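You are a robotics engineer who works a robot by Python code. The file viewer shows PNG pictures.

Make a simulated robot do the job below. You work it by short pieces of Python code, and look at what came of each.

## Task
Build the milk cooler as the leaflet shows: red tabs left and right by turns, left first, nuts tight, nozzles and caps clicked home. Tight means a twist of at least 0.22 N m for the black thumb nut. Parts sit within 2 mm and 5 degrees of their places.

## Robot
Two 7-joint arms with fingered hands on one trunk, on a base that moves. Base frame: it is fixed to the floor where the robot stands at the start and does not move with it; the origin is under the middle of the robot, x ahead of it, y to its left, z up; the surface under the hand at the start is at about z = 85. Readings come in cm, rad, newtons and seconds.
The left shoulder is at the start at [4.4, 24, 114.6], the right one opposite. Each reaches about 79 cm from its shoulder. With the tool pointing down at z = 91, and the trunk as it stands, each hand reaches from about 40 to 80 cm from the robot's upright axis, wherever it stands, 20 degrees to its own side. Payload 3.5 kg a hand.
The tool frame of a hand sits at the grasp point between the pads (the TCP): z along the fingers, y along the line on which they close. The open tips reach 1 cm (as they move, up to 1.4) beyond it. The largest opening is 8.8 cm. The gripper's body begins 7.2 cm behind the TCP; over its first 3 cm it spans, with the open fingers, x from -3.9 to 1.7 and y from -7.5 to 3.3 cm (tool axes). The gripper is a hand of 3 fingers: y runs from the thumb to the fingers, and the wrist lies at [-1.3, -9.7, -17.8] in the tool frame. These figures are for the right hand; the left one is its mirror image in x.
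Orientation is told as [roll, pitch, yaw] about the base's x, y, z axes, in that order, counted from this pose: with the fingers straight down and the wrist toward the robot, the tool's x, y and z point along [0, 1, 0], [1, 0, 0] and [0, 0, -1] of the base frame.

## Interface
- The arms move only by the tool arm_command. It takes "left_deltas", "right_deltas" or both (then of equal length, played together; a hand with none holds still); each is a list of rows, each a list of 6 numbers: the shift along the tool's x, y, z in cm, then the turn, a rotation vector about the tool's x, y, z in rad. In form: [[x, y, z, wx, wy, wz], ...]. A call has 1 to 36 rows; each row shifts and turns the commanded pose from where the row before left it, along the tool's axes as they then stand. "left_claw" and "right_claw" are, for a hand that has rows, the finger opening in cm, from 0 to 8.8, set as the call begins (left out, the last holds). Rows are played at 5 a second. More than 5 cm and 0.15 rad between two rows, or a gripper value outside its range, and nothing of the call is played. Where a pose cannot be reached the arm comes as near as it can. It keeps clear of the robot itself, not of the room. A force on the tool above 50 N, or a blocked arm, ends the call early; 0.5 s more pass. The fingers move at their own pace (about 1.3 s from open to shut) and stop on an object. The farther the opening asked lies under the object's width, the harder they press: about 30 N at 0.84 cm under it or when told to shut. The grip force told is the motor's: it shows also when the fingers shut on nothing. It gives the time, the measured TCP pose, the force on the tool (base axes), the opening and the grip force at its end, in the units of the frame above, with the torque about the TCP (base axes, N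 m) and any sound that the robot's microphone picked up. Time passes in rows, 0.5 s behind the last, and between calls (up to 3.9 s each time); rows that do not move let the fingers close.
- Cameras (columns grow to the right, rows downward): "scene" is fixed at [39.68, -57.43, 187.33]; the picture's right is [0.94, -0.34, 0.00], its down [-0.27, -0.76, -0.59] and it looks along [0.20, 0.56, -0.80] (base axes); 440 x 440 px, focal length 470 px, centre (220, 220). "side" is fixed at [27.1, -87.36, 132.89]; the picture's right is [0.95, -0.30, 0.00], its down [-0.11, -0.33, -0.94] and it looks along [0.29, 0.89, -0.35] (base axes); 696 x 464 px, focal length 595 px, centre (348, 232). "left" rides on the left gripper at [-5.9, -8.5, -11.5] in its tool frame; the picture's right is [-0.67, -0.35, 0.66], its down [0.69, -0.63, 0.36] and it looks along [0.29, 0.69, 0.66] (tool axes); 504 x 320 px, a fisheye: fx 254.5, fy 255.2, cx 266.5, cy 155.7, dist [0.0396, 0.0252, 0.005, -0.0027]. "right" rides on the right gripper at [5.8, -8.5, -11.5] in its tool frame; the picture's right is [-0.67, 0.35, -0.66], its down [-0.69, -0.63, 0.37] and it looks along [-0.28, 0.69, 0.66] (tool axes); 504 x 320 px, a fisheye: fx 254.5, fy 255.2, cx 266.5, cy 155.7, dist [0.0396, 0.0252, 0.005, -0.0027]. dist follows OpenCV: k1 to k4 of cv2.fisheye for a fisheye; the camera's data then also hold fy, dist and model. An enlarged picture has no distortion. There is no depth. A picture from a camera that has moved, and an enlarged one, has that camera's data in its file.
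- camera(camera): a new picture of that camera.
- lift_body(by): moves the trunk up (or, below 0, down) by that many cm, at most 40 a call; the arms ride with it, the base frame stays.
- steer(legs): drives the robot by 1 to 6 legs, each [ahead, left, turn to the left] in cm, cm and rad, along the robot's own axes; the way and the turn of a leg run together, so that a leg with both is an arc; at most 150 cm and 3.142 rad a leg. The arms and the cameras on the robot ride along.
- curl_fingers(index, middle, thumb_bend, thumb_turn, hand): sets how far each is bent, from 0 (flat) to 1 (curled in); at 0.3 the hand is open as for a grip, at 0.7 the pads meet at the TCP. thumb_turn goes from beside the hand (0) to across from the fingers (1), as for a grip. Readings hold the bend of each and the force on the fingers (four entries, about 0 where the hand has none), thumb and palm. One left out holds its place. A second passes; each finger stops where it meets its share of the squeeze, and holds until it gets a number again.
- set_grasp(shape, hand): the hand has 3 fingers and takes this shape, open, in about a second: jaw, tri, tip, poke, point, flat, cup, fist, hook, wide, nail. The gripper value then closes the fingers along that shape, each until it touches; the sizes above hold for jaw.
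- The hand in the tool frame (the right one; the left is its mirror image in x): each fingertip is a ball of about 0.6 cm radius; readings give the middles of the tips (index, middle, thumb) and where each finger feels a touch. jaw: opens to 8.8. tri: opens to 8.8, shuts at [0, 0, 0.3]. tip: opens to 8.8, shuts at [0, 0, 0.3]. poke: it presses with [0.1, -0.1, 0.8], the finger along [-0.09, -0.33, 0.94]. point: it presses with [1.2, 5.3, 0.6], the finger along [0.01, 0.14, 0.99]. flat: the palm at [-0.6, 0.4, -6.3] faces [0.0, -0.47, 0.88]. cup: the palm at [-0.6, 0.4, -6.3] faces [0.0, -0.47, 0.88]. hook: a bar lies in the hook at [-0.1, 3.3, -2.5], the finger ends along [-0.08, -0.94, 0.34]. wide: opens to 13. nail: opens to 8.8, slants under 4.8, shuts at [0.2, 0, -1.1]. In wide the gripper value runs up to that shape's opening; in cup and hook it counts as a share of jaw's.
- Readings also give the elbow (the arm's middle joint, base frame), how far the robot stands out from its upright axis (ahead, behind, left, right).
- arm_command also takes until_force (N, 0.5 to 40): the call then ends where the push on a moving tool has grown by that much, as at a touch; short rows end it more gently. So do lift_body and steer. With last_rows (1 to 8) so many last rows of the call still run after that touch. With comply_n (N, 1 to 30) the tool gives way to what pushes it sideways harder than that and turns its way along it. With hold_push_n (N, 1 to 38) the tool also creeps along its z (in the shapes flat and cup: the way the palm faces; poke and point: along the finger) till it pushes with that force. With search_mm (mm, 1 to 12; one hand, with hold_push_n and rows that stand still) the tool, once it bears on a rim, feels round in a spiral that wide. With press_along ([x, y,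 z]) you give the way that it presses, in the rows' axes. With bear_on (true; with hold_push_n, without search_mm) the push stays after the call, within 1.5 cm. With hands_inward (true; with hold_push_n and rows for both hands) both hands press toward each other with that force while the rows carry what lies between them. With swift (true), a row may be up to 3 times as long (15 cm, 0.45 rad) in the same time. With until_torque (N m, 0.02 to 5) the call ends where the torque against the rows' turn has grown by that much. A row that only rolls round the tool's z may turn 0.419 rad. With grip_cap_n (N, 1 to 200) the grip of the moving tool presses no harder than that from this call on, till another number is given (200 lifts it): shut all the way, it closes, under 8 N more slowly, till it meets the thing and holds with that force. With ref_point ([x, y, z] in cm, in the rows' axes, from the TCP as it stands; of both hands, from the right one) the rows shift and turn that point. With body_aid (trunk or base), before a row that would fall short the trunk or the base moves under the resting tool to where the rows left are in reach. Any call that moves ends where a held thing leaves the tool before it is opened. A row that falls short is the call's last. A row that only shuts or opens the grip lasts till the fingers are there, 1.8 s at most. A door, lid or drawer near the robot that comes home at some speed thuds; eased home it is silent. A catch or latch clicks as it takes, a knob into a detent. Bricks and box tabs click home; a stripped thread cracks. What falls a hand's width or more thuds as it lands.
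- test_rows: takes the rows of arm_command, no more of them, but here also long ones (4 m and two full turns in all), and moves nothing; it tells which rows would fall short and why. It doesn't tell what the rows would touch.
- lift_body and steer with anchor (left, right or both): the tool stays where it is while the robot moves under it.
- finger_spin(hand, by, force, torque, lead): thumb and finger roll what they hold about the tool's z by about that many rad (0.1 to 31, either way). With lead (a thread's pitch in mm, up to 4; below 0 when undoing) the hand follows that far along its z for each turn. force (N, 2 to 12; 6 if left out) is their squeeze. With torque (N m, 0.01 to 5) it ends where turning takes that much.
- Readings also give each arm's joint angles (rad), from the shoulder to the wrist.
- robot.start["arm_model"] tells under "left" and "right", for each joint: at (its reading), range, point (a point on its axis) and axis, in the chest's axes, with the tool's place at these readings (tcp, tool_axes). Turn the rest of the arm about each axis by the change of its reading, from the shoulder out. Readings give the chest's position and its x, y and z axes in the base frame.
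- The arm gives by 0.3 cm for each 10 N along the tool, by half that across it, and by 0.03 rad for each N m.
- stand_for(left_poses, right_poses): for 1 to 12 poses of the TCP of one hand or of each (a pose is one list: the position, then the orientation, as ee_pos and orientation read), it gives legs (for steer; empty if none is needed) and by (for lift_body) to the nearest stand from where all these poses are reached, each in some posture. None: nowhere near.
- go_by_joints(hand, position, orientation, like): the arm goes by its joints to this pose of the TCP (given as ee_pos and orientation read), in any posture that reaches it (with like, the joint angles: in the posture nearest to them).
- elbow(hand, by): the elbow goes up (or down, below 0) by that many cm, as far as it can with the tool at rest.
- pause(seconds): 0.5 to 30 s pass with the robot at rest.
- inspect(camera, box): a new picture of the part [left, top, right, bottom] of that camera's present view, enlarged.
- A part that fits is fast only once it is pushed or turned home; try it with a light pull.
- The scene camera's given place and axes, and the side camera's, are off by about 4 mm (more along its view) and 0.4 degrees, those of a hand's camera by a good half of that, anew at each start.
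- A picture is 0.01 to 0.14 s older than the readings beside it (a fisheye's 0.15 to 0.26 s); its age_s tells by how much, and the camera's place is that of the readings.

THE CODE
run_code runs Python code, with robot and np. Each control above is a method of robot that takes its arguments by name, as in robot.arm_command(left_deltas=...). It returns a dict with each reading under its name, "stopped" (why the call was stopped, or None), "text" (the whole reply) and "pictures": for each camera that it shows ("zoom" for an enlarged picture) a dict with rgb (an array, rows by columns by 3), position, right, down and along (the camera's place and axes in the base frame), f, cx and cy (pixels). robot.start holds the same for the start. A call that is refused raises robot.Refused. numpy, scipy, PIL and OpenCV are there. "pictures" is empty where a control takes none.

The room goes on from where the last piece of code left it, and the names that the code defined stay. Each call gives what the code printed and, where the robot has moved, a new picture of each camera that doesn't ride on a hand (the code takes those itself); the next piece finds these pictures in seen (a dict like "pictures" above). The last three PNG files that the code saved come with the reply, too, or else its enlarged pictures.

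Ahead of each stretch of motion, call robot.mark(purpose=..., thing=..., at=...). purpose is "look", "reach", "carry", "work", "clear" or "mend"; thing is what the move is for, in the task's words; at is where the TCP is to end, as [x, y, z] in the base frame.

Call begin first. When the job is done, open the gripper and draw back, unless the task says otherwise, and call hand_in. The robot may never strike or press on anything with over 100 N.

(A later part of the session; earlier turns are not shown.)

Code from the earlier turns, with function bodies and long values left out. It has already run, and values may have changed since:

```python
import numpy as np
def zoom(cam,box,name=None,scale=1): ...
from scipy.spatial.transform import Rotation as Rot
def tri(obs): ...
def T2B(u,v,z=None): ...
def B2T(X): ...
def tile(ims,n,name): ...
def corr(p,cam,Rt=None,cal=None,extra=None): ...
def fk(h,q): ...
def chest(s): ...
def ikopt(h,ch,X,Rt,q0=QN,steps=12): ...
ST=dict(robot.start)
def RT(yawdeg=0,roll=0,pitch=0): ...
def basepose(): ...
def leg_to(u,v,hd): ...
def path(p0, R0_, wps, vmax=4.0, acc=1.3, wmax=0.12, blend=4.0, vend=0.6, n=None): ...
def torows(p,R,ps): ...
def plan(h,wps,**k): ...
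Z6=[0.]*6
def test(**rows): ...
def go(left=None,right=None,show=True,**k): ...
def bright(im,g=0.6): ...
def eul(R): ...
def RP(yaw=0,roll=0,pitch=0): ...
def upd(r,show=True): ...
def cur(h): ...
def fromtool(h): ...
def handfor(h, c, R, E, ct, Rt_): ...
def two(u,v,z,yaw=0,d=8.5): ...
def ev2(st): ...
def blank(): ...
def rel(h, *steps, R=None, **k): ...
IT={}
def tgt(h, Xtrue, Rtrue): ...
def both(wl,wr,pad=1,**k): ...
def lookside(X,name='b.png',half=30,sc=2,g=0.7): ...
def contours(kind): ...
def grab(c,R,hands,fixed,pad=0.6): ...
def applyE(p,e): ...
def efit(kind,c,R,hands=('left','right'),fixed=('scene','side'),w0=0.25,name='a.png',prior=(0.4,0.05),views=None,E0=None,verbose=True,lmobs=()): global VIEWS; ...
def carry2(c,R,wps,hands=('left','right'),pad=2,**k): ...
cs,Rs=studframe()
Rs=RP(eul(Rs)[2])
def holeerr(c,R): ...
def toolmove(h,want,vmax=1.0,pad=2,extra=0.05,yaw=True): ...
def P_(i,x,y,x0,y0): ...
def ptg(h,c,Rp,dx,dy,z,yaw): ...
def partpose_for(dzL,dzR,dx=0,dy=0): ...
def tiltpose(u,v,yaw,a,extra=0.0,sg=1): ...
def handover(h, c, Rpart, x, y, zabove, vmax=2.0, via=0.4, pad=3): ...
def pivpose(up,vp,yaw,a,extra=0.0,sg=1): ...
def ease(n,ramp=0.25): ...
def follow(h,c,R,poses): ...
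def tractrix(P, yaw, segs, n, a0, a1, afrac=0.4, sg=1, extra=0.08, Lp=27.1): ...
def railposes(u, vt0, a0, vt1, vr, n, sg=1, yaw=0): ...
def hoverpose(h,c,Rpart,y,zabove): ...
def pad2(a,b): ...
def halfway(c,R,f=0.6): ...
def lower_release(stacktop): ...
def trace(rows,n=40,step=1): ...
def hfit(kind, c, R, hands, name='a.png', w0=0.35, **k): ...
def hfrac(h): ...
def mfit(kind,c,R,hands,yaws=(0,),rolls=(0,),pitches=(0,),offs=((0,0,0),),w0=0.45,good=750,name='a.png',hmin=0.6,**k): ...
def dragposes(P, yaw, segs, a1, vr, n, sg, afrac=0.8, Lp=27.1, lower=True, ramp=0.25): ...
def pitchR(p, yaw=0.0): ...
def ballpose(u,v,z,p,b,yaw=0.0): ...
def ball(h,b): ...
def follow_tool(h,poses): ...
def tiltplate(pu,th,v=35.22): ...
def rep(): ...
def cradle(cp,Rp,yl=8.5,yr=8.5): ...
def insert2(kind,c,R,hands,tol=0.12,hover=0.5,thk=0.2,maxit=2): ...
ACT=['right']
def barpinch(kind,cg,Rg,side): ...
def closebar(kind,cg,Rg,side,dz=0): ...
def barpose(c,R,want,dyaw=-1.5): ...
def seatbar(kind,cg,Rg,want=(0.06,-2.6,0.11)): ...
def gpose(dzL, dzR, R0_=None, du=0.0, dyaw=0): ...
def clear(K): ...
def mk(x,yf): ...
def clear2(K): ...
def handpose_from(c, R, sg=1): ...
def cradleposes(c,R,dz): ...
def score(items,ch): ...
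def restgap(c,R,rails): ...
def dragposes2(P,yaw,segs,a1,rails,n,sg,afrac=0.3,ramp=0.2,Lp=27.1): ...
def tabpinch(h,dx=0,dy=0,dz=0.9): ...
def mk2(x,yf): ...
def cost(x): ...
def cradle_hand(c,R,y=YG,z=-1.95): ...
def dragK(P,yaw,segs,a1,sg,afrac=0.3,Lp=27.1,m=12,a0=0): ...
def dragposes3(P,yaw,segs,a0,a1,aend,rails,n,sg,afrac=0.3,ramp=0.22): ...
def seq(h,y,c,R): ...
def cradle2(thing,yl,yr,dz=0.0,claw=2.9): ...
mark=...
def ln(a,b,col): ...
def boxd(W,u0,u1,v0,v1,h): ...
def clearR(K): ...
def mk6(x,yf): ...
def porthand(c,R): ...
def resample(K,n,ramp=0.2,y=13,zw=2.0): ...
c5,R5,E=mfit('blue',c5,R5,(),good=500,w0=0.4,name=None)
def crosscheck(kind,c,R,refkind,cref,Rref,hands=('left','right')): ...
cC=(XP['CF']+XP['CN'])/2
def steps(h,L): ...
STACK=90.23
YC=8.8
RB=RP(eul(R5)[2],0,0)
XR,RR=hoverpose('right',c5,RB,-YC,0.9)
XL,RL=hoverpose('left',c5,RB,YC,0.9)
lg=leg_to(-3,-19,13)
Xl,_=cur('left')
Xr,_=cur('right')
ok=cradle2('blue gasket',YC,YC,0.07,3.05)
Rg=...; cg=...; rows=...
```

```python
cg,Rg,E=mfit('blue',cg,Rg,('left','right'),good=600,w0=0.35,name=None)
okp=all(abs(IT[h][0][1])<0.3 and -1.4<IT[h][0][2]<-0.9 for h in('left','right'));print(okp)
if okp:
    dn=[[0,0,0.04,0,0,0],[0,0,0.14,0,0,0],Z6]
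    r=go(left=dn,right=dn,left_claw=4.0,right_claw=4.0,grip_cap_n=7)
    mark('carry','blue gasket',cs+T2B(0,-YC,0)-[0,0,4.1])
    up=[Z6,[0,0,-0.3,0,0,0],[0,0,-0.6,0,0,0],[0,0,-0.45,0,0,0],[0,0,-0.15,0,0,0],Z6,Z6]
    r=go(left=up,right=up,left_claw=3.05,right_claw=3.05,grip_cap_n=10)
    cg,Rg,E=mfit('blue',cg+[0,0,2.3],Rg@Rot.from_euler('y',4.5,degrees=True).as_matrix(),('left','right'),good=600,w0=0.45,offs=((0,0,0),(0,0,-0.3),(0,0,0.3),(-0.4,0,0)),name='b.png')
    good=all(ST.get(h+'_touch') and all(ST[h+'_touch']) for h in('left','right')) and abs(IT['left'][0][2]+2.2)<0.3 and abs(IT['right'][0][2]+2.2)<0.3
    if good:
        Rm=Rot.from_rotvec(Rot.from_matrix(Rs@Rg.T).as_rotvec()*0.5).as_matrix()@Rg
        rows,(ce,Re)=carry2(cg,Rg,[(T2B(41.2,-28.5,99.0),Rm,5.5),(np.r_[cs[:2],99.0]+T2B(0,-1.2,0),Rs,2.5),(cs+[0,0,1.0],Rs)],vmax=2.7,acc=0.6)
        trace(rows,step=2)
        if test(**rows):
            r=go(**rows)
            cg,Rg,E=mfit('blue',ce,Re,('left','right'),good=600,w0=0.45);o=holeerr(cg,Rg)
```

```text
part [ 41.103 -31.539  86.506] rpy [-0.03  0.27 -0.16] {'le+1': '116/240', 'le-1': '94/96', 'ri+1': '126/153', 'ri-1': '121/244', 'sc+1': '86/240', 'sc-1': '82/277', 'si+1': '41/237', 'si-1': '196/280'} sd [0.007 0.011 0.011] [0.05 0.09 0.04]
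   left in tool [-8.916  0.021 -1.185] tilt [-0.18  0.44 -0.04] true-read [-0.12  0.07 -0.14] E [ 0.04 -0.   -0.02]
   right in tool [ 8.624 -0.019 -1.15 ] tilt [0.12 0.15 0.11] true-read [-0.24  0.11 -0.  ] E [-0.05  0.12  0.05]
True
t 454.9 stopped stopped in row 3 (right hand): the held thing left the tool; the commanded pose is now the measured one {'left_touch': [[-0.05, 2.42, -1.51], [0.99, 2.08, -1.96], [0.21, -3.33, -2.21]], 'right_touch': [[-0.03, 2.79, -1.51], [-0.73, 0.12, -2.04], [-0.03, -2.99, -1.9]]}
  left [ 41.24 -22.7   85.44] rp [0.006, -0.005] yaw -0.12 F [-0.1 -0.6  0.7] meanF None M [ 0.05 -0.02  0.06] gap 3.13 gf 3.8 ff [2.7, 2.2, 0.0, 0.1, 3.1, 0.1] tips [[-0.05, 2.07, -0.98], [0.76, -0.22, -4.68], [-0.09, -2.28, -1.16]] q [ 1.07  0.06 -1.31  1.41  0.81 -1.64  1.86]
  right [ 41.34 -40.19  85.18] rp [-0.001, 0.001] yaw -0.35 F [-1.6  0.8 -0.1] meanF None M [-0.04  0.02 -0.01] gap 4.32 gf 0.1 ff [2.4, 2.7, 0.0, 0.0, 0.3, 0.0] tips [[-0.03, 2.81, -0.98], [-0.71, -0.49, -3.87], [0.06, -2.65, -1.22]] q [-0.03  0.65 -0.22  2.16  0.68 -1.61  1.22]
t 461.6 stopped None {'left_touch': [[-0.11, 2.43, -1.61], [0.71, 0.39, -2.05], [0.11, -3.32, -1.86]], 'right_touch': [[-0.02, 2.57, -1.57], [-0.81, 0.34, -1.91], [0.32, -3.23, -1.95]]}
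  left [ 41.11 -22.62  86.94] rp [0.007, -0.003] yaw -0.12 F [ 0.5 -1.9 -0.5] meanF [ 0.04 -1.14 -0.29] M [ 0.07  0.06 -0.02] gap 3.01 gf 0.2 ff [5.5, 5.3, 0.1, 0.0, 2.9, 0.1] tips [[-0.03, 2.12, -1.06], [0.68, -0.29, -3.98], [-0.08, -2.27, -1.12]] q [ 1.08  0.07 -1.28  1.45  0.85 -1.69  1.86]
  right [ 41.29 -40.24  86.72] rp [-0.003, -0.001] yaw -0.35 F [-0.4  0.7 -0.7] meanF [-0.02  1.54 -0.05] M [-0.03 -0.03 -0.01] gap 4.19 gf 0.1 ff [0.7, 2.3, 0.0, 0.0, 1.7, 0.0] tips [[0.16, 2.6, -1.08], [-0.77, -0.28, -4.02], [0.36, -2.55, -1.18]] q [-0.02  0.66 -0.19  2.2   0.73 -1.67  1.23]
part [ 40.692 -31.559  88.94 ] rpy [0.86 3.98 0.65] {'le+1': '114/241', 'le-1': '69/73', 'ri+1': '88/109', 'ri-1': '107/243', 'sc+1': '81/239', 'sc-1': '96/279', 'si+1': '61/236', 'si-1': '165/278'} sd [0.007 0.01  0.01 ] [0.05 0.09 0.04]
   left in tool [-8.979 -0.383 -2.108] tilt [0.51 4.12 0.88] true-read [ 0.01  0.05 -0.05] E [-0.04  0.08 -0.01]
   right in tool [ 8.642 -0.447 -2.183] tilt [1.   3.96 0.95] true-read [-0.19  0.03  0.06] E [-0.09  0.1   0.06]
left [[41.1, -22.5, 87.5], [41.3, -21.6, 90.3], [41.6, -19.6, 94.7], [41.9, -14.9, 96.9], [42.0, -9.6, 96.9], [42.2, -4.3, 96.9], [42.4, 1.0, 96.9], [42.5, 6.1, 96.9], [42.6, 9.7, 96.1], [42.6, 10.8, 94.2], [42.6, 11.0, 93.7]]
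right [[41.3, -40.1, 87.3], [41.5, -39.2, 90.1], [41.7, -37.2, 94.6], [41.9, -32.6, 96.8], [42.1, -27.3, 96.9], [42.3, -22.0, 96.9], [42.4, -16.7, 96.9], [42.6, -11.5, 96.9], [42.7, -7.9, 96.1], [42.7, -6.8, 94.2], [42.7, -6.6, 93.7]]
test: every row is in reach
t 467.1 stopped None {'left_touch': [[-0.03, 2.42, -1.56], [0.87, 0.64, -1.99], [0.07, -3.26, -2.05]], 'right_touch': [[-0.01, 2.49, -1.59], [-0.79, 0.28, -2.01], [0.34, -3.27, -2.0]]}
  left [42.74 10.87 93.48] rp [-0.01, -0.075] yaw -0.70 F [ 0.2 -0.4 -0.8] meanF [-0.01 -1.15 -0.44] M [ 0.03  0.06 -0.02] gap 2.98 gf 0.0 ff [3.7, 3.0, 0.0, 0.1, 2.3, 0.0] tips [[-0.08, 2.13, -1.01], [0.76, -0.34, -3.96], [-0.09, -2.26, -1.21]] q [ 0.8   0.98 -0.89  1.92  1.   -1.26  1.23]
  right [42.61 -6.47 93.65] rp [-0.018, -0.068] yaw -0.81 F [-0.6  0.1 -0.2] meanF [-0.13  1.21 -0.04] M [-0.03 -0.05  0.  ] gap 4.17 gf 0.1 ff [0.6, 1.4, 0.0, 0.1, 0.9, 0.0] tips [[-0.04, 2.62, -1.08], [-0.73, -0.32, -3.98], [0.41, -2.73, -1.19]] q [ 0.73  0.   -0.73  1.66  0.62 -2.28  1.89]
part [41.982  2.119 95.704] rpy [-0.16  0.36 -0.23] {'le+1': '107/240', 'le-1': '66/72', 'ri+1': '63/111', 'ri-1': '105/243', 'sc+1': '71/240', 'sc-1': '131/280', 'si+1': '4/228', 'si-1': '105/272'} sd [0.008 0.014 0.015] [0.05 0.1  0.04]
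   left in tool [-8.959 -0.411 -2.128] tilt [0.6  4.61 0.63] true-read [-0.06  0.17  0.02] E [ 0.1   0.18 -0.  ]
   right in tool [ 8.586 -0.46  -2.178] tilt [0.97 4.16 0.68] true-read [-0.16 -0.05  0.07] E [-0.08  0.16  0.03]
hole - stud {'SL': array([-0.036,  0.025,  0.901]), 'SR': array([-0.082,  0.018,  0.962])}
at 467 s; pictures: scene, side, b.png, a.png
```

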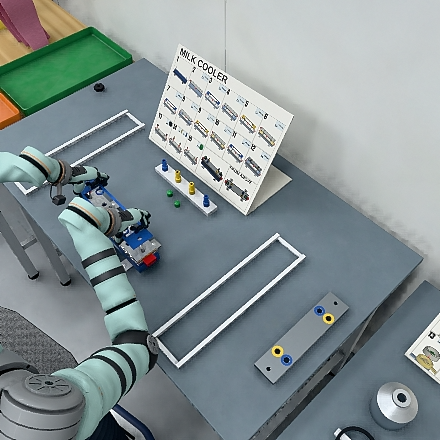

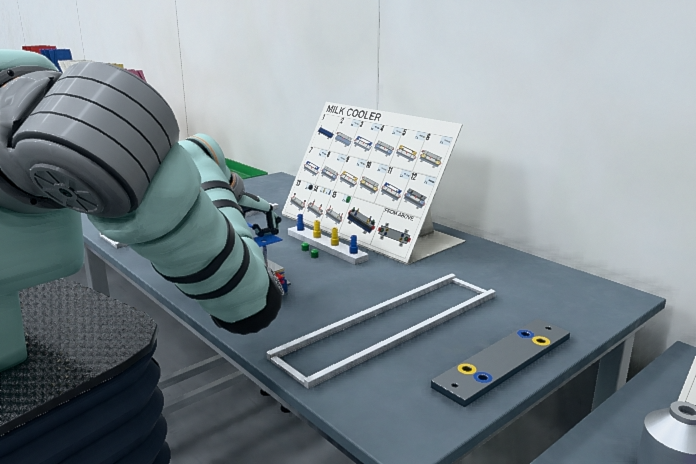

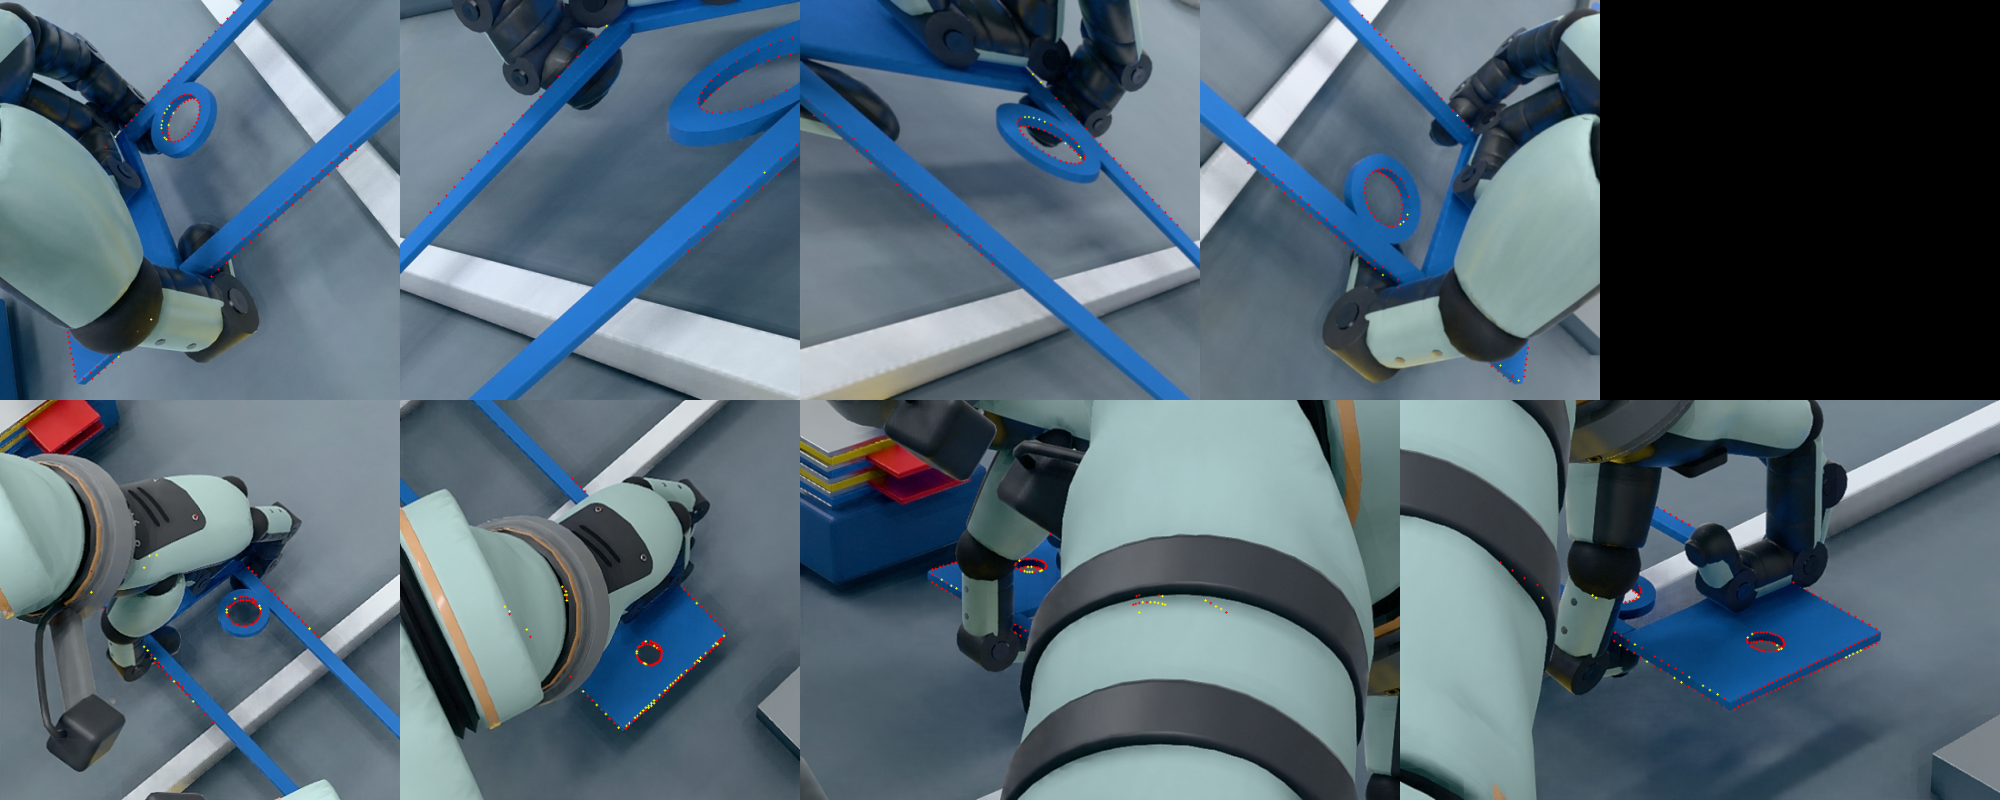

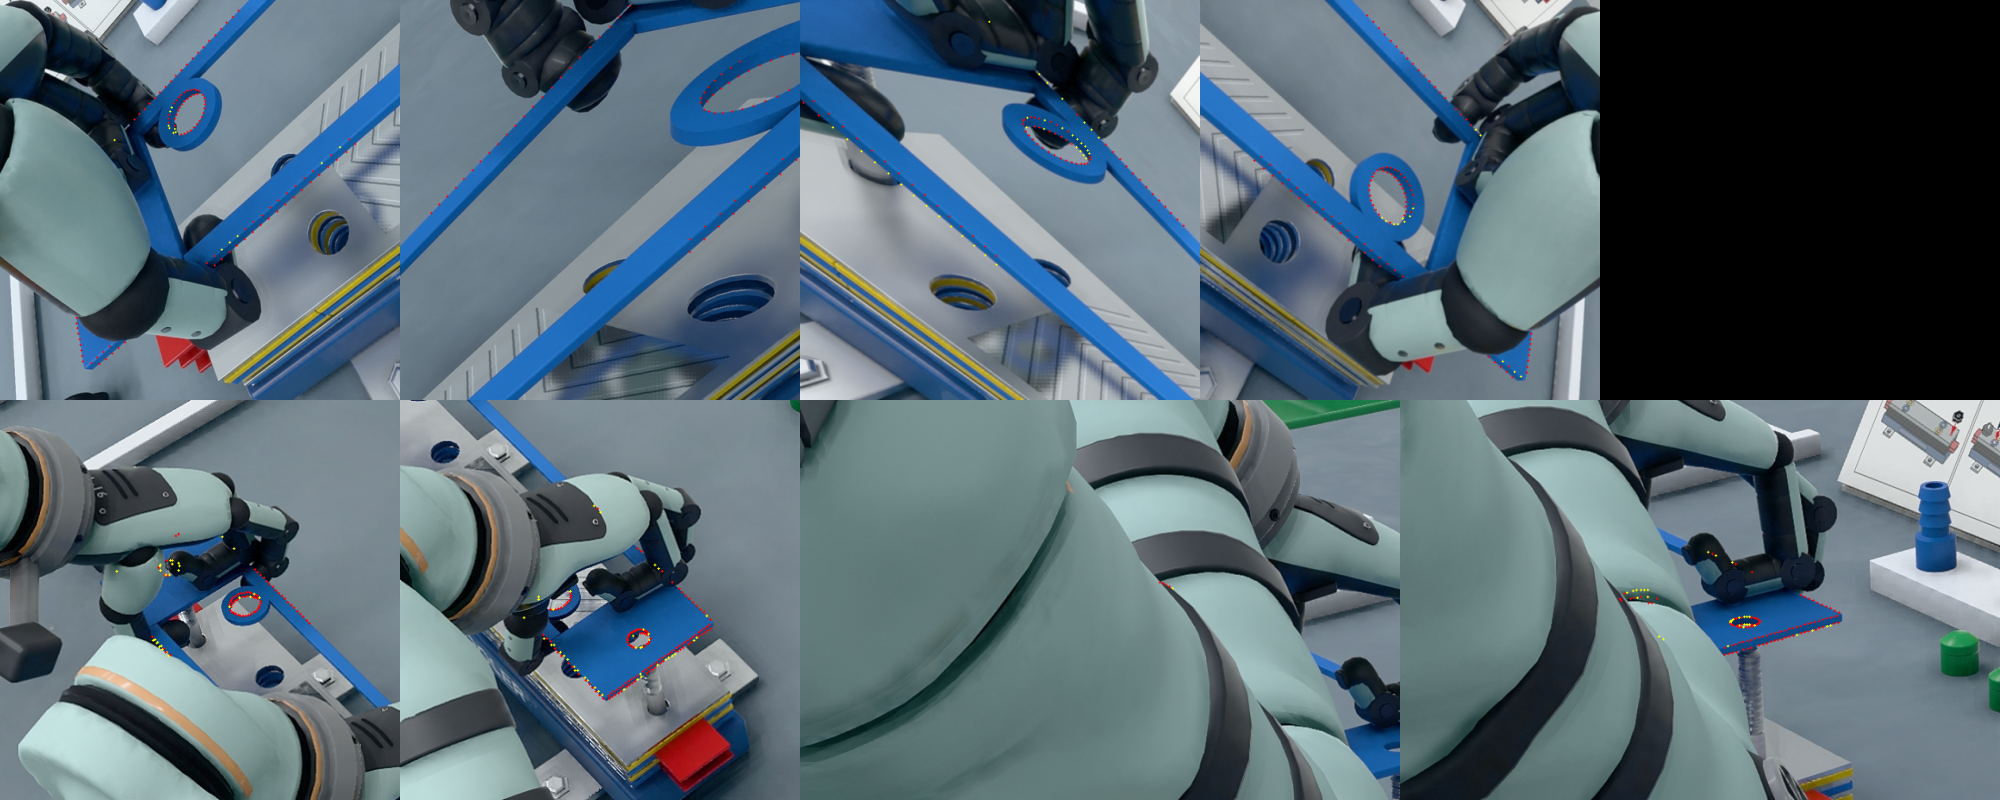

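```python
cg,Rg,ok=insert2('blue',cg,Rg,('left','right'),thk=0.29);print(ok)
if ok:
    _m=mark
    mark=lambda p,t,X:_m(p,'blue gasket',X)
    try: r=lower_release(STACK+0.0)
    finally: mark=_m
    cg,Rg,E=mfit('blue',np.r_[cs[:2],STACK+0.29],Rs,('left','right'),good=600,w0=0.35,offs=((0,0,0),(0,0,1.5)));o=holeerr(cg,Rg)
```

```text
hole - stud {'SL': array([-0.036,  0.025,  0.901]), 'SR': array([-0.082,  0.018,  0.962])}
t 469.2 stopped None {'left_touch': [[0.02, 2.49, -1.57], [0.85, 0.65, -1.97], [0.13, -3.34, -2.11]], 'right_touch': [None, [-0.81, 0.29, -1.96], [0.26, -3.3, -1.98]]}
  left [42.76 10.94 91.91] rp [-0.006, -0.079] yaw -0.87 F [ 2.1 -0.7  0.3] meanF [1.69 0.05 0.59] M [ 0.06  0.07 -0.01] gap 3.06 gf 0.1 ff [3.7, 3.6, 0.0, 0.0, 1.6, 0.0] tips [[-0.08, 2.13, -1.01], [0.71, -0.28, -3.84], [-0.09, -2.26, -1.21]] q [ 0.79  0.97 -0.92  1.89  0.94 -1.22  1.23]
  right [42.66 -6.62 91.77] rp [-0.014, -0.073] yaw -0.81 F [0.3 0.1 0.5] meanF [-0.12 -0.46 -0.18] M [ 0.    0.   -0.06] gap 4.2 gf 0.0 ff [0.1, 0.5, 0.0, 0.0, 0.5, 0.1] tips [[0.07, 2.63, -1.01], [-0.73, -0.32, -3.98], [0.41, -2.73, -1.19]] q [ 0.72  0.03 -0.77  1.64  0.59 -2.2   1.9 ]
part [41.972  2.054 93.943] rpy [0.38 0.11 0.09] {'le+1': '116/241', 'le-1': '69/75', 'ri+1': '76/108', 'ri-1': '101/243', 'sc+1': '79/241', 'sc-1': '120/281', 'si+1': '0/231', 'si-1': '76/273'} sd [0.008 0.016 0.017] [0.06 0.1  0.04]
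   left in tool [-8.941 -0.355 -2.106] tilt [0.83 4.59 0.9 ] true-read [-0.14  0.04 -0.1 ] E [ 0.04  0.   -0.02]
   right in tool [ 8.626 -0.555 -2.257] tilt [1.26 4.38 0.82] true-read [-0.08  0.01  0.09] E [0.11 0.09 0.1 ]
hole - stud {'SL': array([-0.11 , -0.041, -0.751]), 'SR': array([-0.028, -0.047, -0.907])}
True
t 470.4 stopped None {'left_touch': [[0.01, 2.39, -1.61], [0.95, 1.75, -1.89], [0.04, -3.29, -2.12]], 'right_touch': [None, [-0.82, 0.19, -2.08], [0.06, -3.29, -1.94]]}
  left [42.72 10.89 90.66] rp [-0.004, -0.079] yaw -0.75 F [ 1.  -0.3 -0.4] meanF None M [ 0.06  0.03 -0.01] gap 3.02 gf 0.0 ff [3.9, 3.2, 0.0, 0.1, 1.8, 0.1] tips [[-0.08, 2.13, -1.01], [0.81, -0.46, -4.0], [-0.09, -2.26, -1.21]] q [ 0.77  0.95 -0.92  1.87  0.91 -1.19  1.23]
  right [42.66 -6.74 90.6 ] rp [-0.014, -0.073] yaw -0.81 F [-0.8  0.7 -0.1] meanF None M [-0.01 -0.03 -0.01] gap 4.09 gf 0.2 ff [0.2, 0.7, 0.0, 0.0, 0.6, 0.0] tips [[0.07, 2.63, -1.01], [-0.73, -0.32, -3.98], [0.22, -2.66, -1.16]] q [ 0.72  0.05 -0.8   1.63  0.59 -2.16  1.91]
t 472.4 stopped None {}
  left [42.71 10.88 90.67] rp [-0.004, -0.081] yaw -0.75 F [-0.8  0.  -1.2] meanF [ 0.02 -0.08 -0.16] M [-0.03  0.03  0.  ] gap 7.21 gf 0.1 ff [0.0, 0.0, 0.0, 0.0, 0.0, 0.0] tips [[-0.09, 4.16, 0.34], [0.66, -0.27, -3.98], [-0.01, -4.15, 0.24]] q [ 0.77  0.95 -0.92  1.87  0.9  -1.19  1.23]
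  right [42.67 -6.75 90.61] rp [-0.014, -0.073] yaw -0.81 F [-0.1  0.3  0.1] meanF [0.14 0.27 0.19] M [ 0.01 -0.03  0.  ] gap 7.26 gf 0.1 ff [0.0, 0.0, 0.0, 0.0, 0.0, 0.0] tips [[-0.01, 4.06, 0.37], [-0.73, -0.32, -3.98], [-0.03, -4.29, 0.29]] q [ 0.72  0.06 -0.8   1.63  0.59 -2.16  1.91]
part [42.041  2.129 90.531] rpy [-0.04  0.47 -0.23] {'le+1': '108/242', 'le-1': '91/95', 'ri+1': '99/163', 'ri-1': '134/243', 'sc+1': '80/241', 'sc-1': '134/281', 'si+1': '0/231', 'si-1': '44/274'} sd [0.007 0.016 0.02 ] [0.06 0.1  0.04]
   left in tool [-8.857 -0.487  0.123] tilt [0.36 5.03 0.52] true-read [-0.08  0.1  -0.03] E [ 0.01 -0.06  0.05]
   right in tool [ 8.801 -0.566  0.011] tilt [0.73 4.61 0.6 ] true-read [-0.19  0.08  0.08] E [-0.05  0.12  0.03]
hole - stud {'SL': array([ 0.024,  0.035, -4.247]), 'SR': array([-0.024,  0.028, -4.234])}
at 472 s; pictures: scene, side, a.png
```

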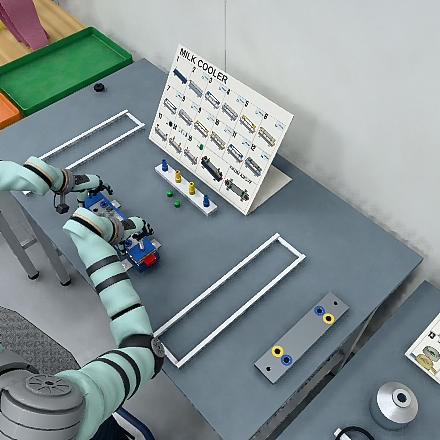

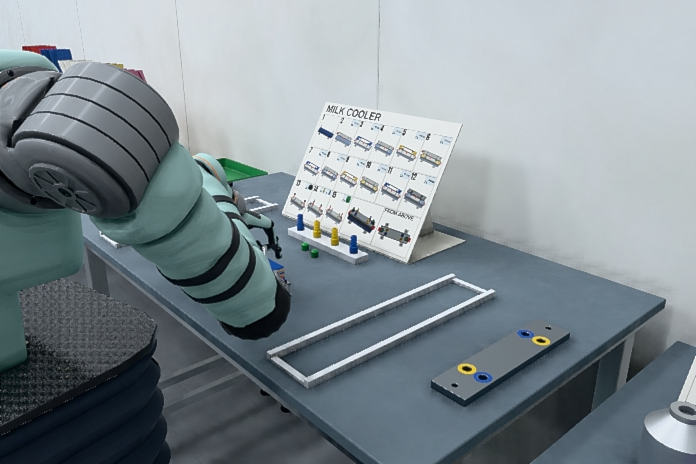

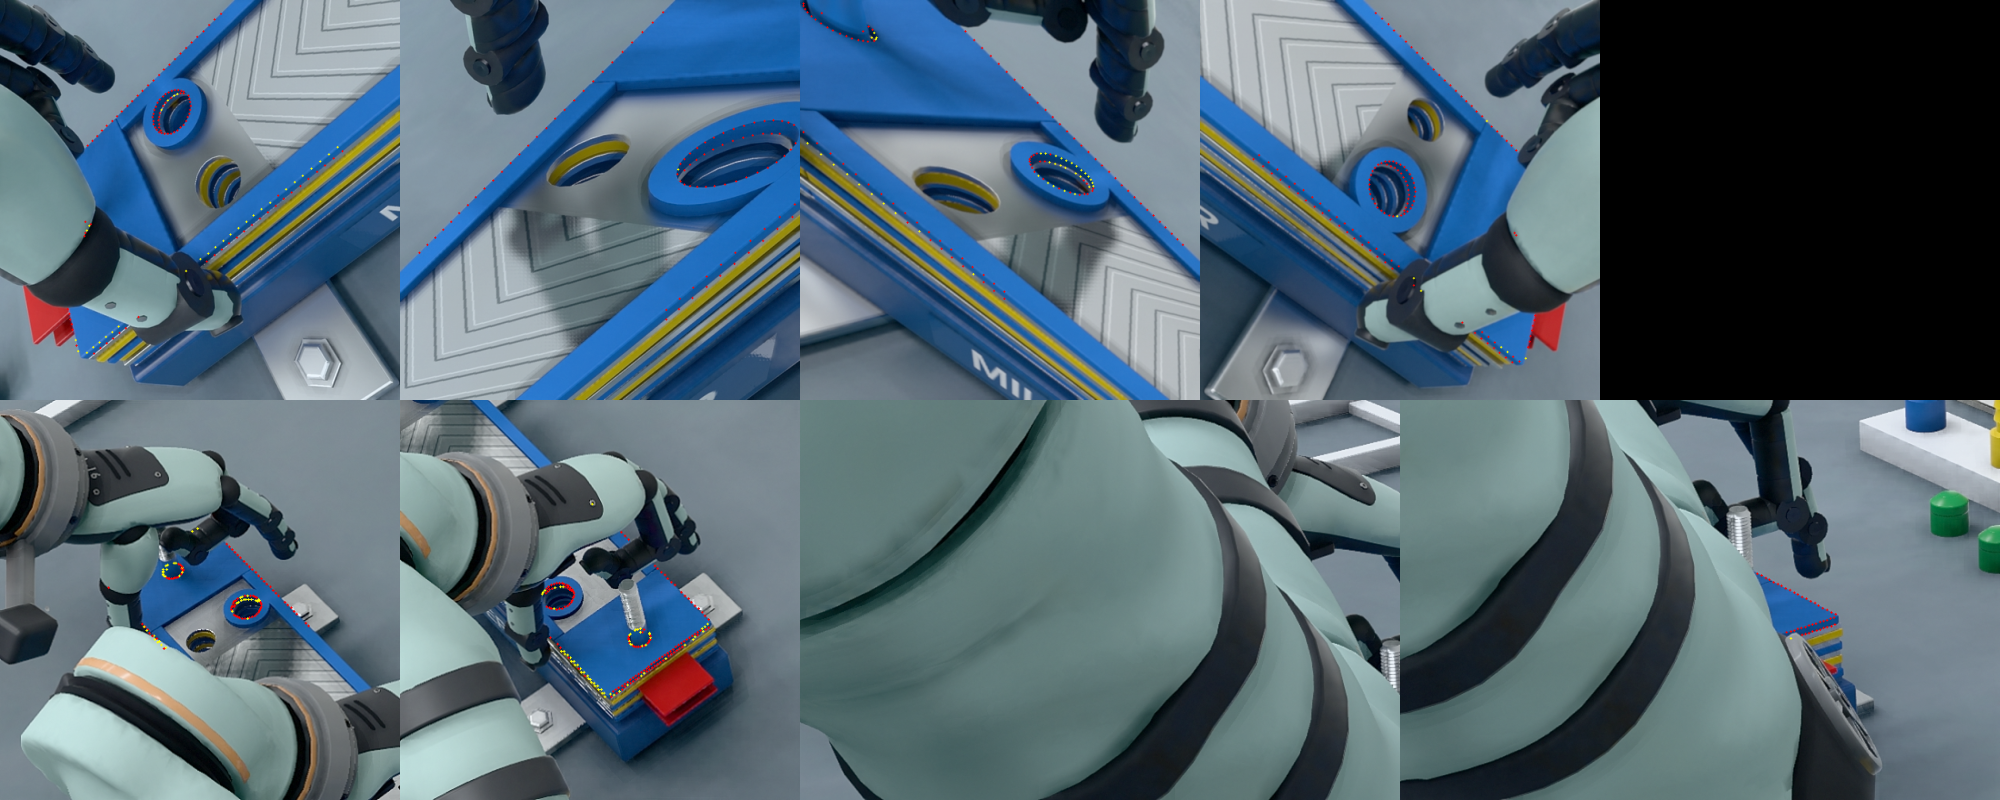

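```python
STACK=90.53
cC,RC,E=mfit('cover',cC,RP(90,0,0),(),good=500,w0=0.4,name=None);print(eul(RC))
pa=zoom('scene',(300,290,440,430));pb=zoom('side',(546,340,696,440))
tile([bright(pa['rgb'],0.8),bright(pb['rgb'],0.8)],2,'a.png')
qs=corr(robot.start['pictures']['scene'],'scene');qd=corr(robot.start['pictures']['side'],'side')
X,e=tri([(qs,(402,397)),(qd,(683,410))]);print(B2T(X),e)
X,e=tri([(qs,(433,281)),(qd,(688,341))]);print(B2T(X),e)
Xc,Rc=cur('right');XG=cC+[0,0,-0.2];RG=RT(eul(RC)[2])
print(test(right=torows(Xc,Rc,[(Xc+[0,0,8],RT(0)),(T2B(50,-30,98),RT(45)),(XG+[0,0,4],RG),(XG,RG),(XG+[0,0,5],RG),(T2B(50,-28,98),RT(50)),(np.r_[cs[:2],98],RT(0)),(np.r_[cs[:2],91.5],RT(0))])))
q,m=ikopt('right',chest(ST),XG,RG);p,R_,P,A=fk('right',q);ch=chest(ST);print(q.round(2),m,B2T(ch[0]+ch[1]@P[3]))
```

```text
part [ 56.142 -49.806  86.267] rpy [ 0.12  0.15 90.04] {'sc+1': '186/252', 'sc-1': '187/217', 'si+1': '193/287', 'si-1': '150/253'} sd [0.006 0.007 0.008] [0.15 0.07 0.03]
[ 0.11985358  0.15437672 90.03733916]
[ 60.03440647 -72.63913485  87.59125825] [0.21636623340570707, 0.21636623340568942]
[ 95.80106333 -61.55421059  78.13704197] [0.13516278853322666, 0.1351627885332395]
test: right hand would fall short: row 8 (row 8: the arm would meet the other arm; short by 6.5 cm and 0.0 rad; the last pose is in reach with the trunk moved by -10.0 cm; with body_aid the robot looks for a place from which the rows are in reach)
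right fingertips at the last pose, as now bent (base frame): [[41.4, 20.4, 91.2], [37.7, 18.0, 95.5], [33.7, 17.1, 91.2]]
False
[ 0.77  0.86 -0.38  0.66  2.18 -1.77 -1.15] 0.21270671658029644 [ 29.58715406 -55.94835362 109.97690131]
at 472 s; pictures: scene, side, a.png
```

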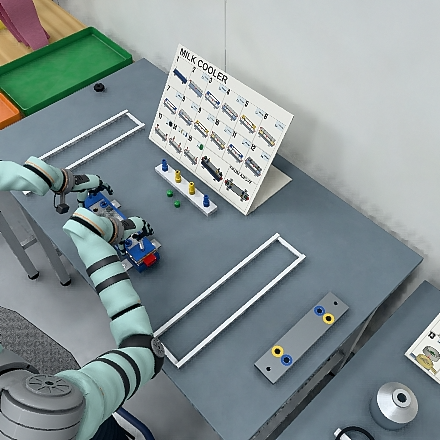

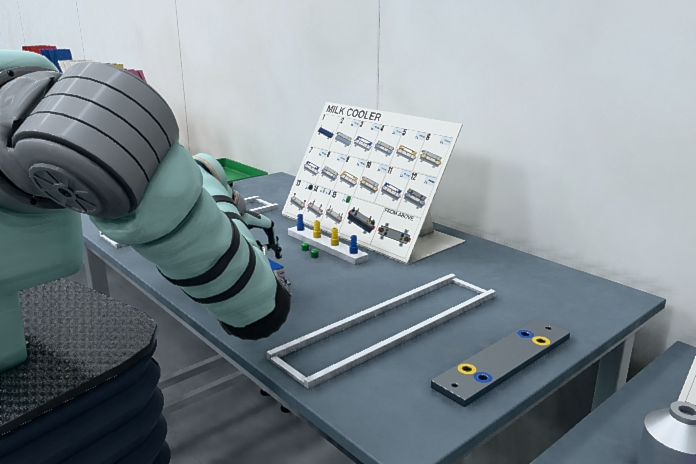

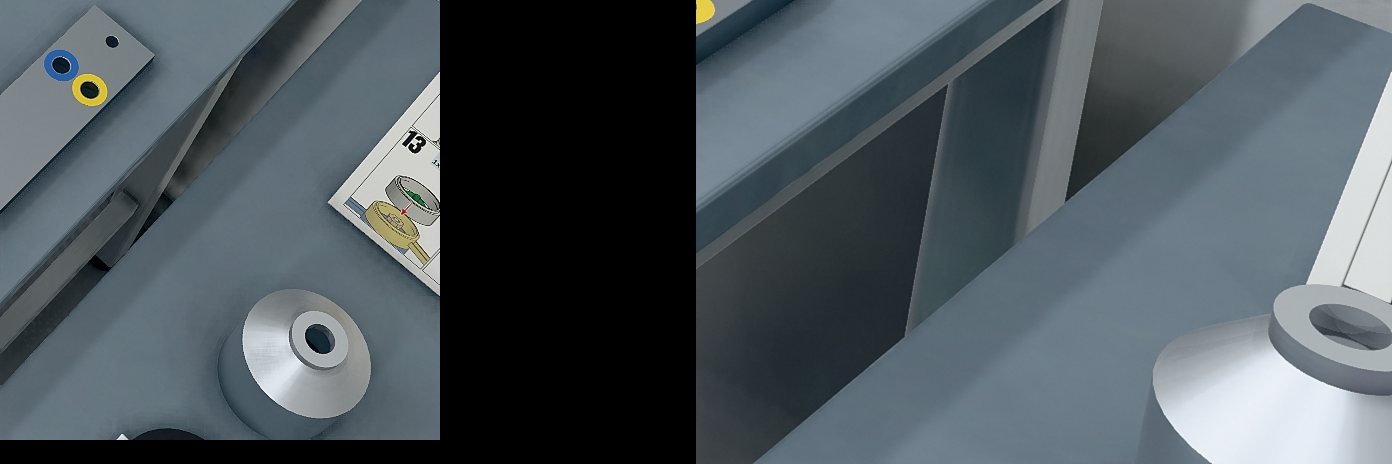

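```python
Xl,Rl=cur('left');Xr,Rr=cur('right')
mark('reach','cover',XG)
rows=both([(Xl+T2B(0.2,0,6.8),None,1.5),(T2B(44.5,18,99.3),RT(-5),3),(T2B(47,28,98),RT(-5))],[(Xr+T2B(0.2,0,7.0),None,1.5),(T2B(45,-14,99),RT(12),4),(T2B(54,-44,96),RT(78),5),(XG+[0,0,4.2],RG)],pad=0,vmax=3.6)
print(len(rows['left']));trace(rows,step=2)
if test(**rows):
    r=go(**rows,show=False)
    r=upd(robot.set_grasp(shape='jaw',hand='right'),False)
    ACT[:]=['right']
    r=go(right=plan('right',[(XG+[0,0,2.2],RG)],vmax=1.0)+[Z6]*3,right_claw=6.8,grip_cap_n=30)
    cC,RC,E=mfit('cover',cC,RC,('right',),good=600,w0=0.4)
```

```text
19
left [[42.7, 10.9, 91.0], [42.8, 10.9, 92.6], [42.9, 10.9, 95.5], [43.4, 12.9, 98.0], [44.1, 16.3, 98.8], [45.0, 19.8, 99.0], [45.8, 23.1, 98.6], [46.4, 25.6, 98.3], [46.8, 27.3, 98.1], [47.0, 28.0, 98.0]]
right [[42.7, -6.8, 91.5], [42.9, -6.9, 97.0], [44.8, -13.2, 98.7], [46.6, -19.5, 98.5], [48.5, -25.6, 97.8], [50.3, -31.7, 97.2], [52.1, -37.8, 96.6], [54.0, -43.9, 95.4], [55.6, -48.2, 91.8], [56.1, -49.8, 90.3]]
test: every row is in reach
t 479.9 stopped None {}
  right [ 56.04 -49.85  88.13] rp [-0.004, -0.004] yaw 89.83 F [ 0.8 -0.8  0.1] meanF [ 0.17 -0.03 -0.1 ] M [ 0.01  0.01 -0.01] gap 6.72 gf 0.1 ff [0.0, 0.1, 0.0, 0.0, 0.0, 0.0] tips [[0.46, 3.99, 0.31], [-0.95, 3.99, 0.33], [0.02, -4.06, 0.22]] q [ 0.71  0.79 -0.04  0.77  1.99 -1.98 -0.99]
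part [ 56.146 -49.81   86.257] rpy [6.e-02 3.e-01 9.e+01] {'ri+1': '212/250', 'ri-1': '130/233', 'sc+1': '138/261', 'sc-1': '88/217', 'si+1': '183/287', 'si-1': '139/253'} sd [0.007 0.009 0.009] [0.1  0.05 0.03]
   right in tool [-0.158  0.046  1.957] tilt [0.22 0.53 0.05] true-read [-0.06 -0.01  0.08] E [0.02 0.2  0.13]
at 480 s; pictures: scene, side, a.png
```

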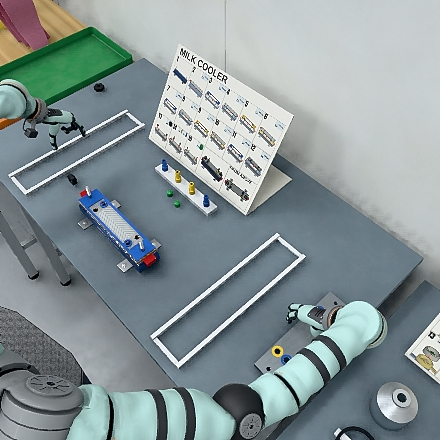

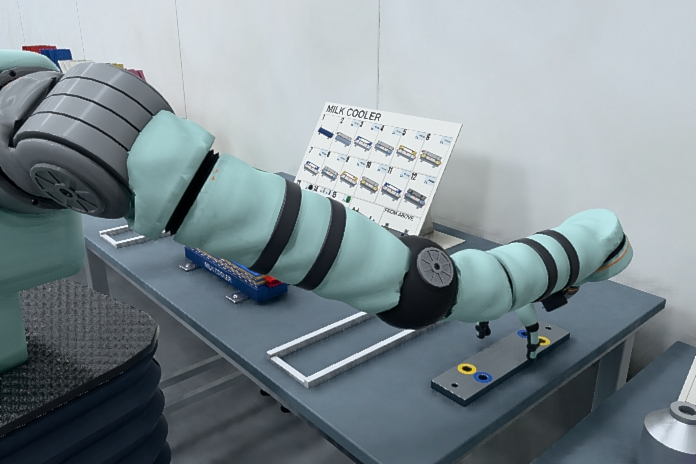

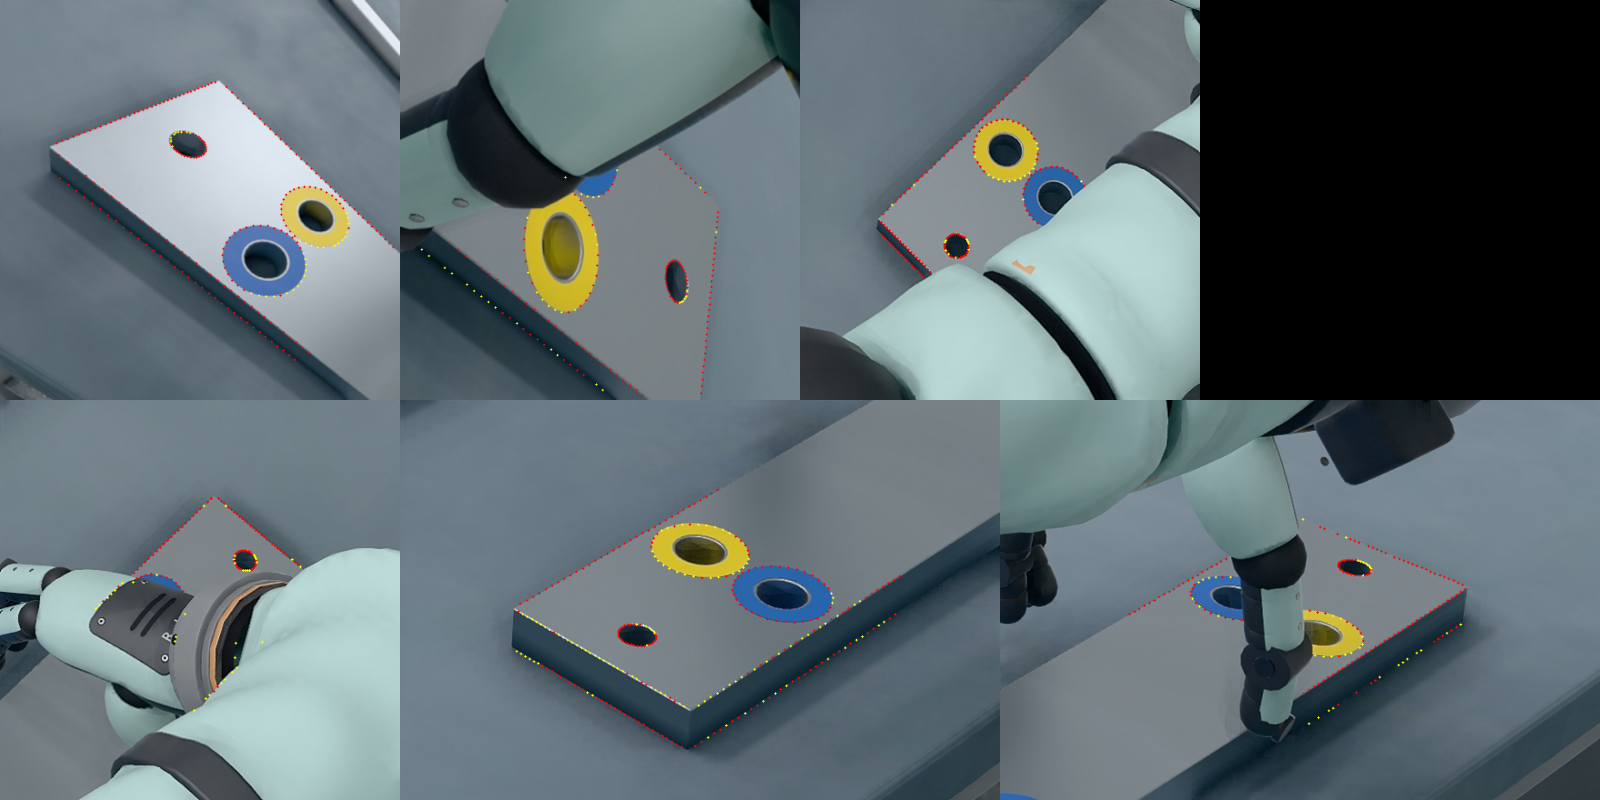

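```python
X,Rh=cur('right');d=np.array([-0.03,0.08,1.957+0.2])
rows=torows(X,Rh,path(X,Rh,[(X+Rh@(d*[1,1,0.4]),None,0.5),(X+Rh@d,None)],vmax=0.8,acc=0.5))+[Z6]
r=go(right=rows,until_force=3)
cC,RC,E=mfit('cover',cC,RC,('right',),good=600,w0=0.3,name=None)
r=go(right=[Z6]*2,right_claw=0,grip_cap_n=25)
t=r.get('right_touch');print(t)
if t and all(t) and 5.0<r['right_finger_gap']<6:
    mark('carry','cover',np.r_[cs[:2],91.6])
    r=go(right=rel('right',(0,0,2.2),vmax=1.0,acc=0.5)+[Z6]*3)
    cC,RC,E=mfit('cover',cC+[0,0,2.1],RC,('right',),good=600,w0=0.4,rolls=(0,2,-2),pitches=(0,4,-4))
```

```text
t 481.2 stopped None {}
  right [ 56.12 -49.8   86.04] rp [-0.004, -0.004] yaw 89.83 F [0.3 0.3 0.3] meanF None M [ 0.03 -0.    0.  ] gap 6.75 gf 0.1 ff [0.1, 0.1, 0.1, 0.0, 0.0, 0.0] tips [[0.46, 3.99, 0.31], [-0.95, 3.99, 0.33], [0.02, -4.06, 0.22]] q [ 0.74  0.76 -0.04  0.68  1.94 -1.93 -1.08]
part [ 56.147 -49.809  86.256] rpy [9.000e-02 3.200e-01 9.001e+01] {'ri+1': '211/250', 'ri-1': '123/233', 'sc+1': '109/263', 'sc-1': '110/217', 'si+1': '201/287', 'si-1': '110/253'} sd [0.007 0.009 0.01 ] [0.11 0.05 0.03]
   right in tool [-0.078  0.029 -0.036] tilt [0.29 0.57 0.05] true-read [-0.05 -0.04  0.18] E [-0.06  0.03  0.15]
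t 482.8 stopped None {'right_touch': [[0.44, 2.88, 0.25], [-0.93, 2.89, 0.32], [0.08, -2.94, 0.2]]}
  right [ 56.1  -49.81  86.05] rp [-0.004, -0.004] yaw 89.95 F [-0.6 -0.7  0.4] meanF [-0.18  0.2   0.4 ] M [0.01 0.03 0.  ] gap 4.64 gf 24.9 ff [15.8, 9.0, 0.0, 0.0, 25.1, 0.0] tips [[0.49, 3.15, 0.37], [-0.94, 3.32, 0.31], [-0.05, -3.22, 0.23]] q [ 0.74  0.76 -0.04  0.68  1.94 -1.93 -1.08]
[[0.44, 2.88, 0.25], [-0.93, 2.89, 0.32], [0.08, -2.94, 0.2]]
at 483 s; pictures: scene, side, 2245_zoom.png, 2246_zoom.png, 2247_zoom.png
```

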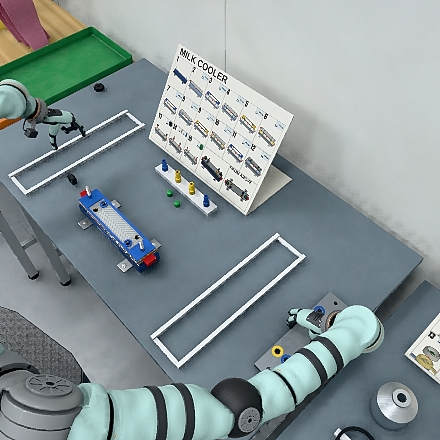

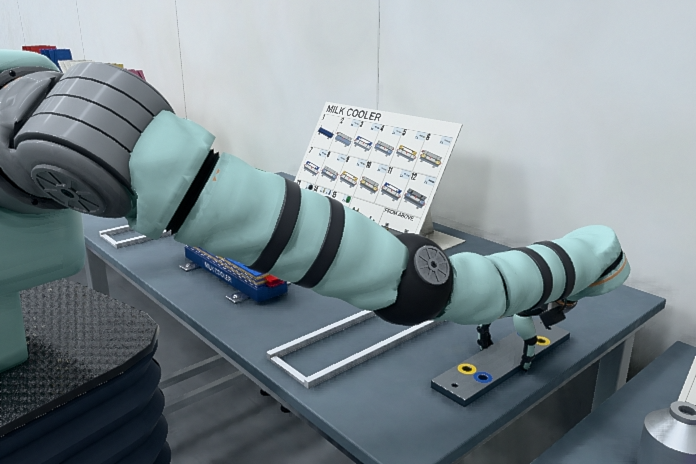

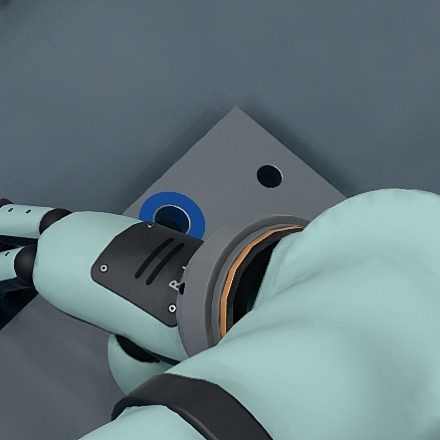

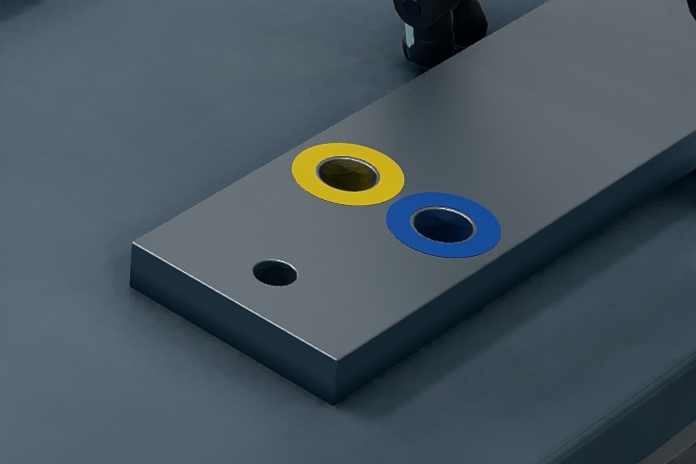

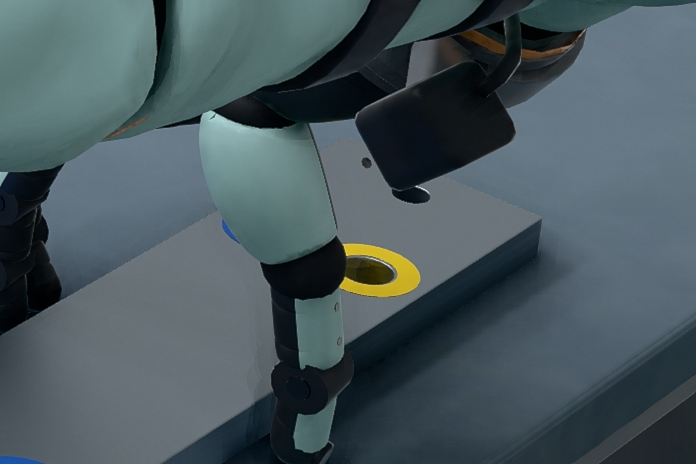

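```python
mark('carry','cover',np.r_[cs[:2],91.6])
r=go(right=rel('right',(0,0,1.3),vmax=0.6,acc=0.4)+[Z6]*3)
cC,RC,E=mfit('cover',cC+[0,0,1.1],RC,('right',),good=600,w0=0.4,rolls=(0,2,-2),pitches=(0,4,-4))
```

```text
t 484.7 stopped None {'right_touch': [[0.55, 2.9, 0.32], [-0.93, 2.9, 0.3], [-0.02, -2.91, 0.32]]}
  right [ 56.22 -49.91  87.43] rp [-0.004, -0.004] yaw 89.95 F [ 0.2 -0.8 -4.4] meanF [ 0.14 -0.16 -4.31] M [-0.   -0.01 -0.01] gap 4.59 gf 24.6 ff [15.8, 8.8, 0.0, 0.0, 24.7, 0.1] tips [[0.49, 3.15, 0.37], [-0.94, 3.32, 0.31], [-0.02, -3.22, 0.37]] q [ 0.72  0.78 -0.04  0.74  1.97 -1.96 -1.02]
part [ 56.219 -49.777  87.515] rpy [ 0.45  0.38 89.33] {'ri+1': '211/248', 'ri-1': '118/229', 'sc+1': '127/287', 'sc-1': '96/218', 'si+1': '188/287', 'si-1': '94/253'} sd [0.007 0.009 0.01 ] [0.11 0.05 0.03]
   right in tool [-0.085  0.032 -0.088] tilt [ 0.64  0.57 -0.6 ] true-read [-0.09  0.1  -0.  ] E [-0.04  0.03  0.08]
at 485 s; pictures: scene, side, a.png
```

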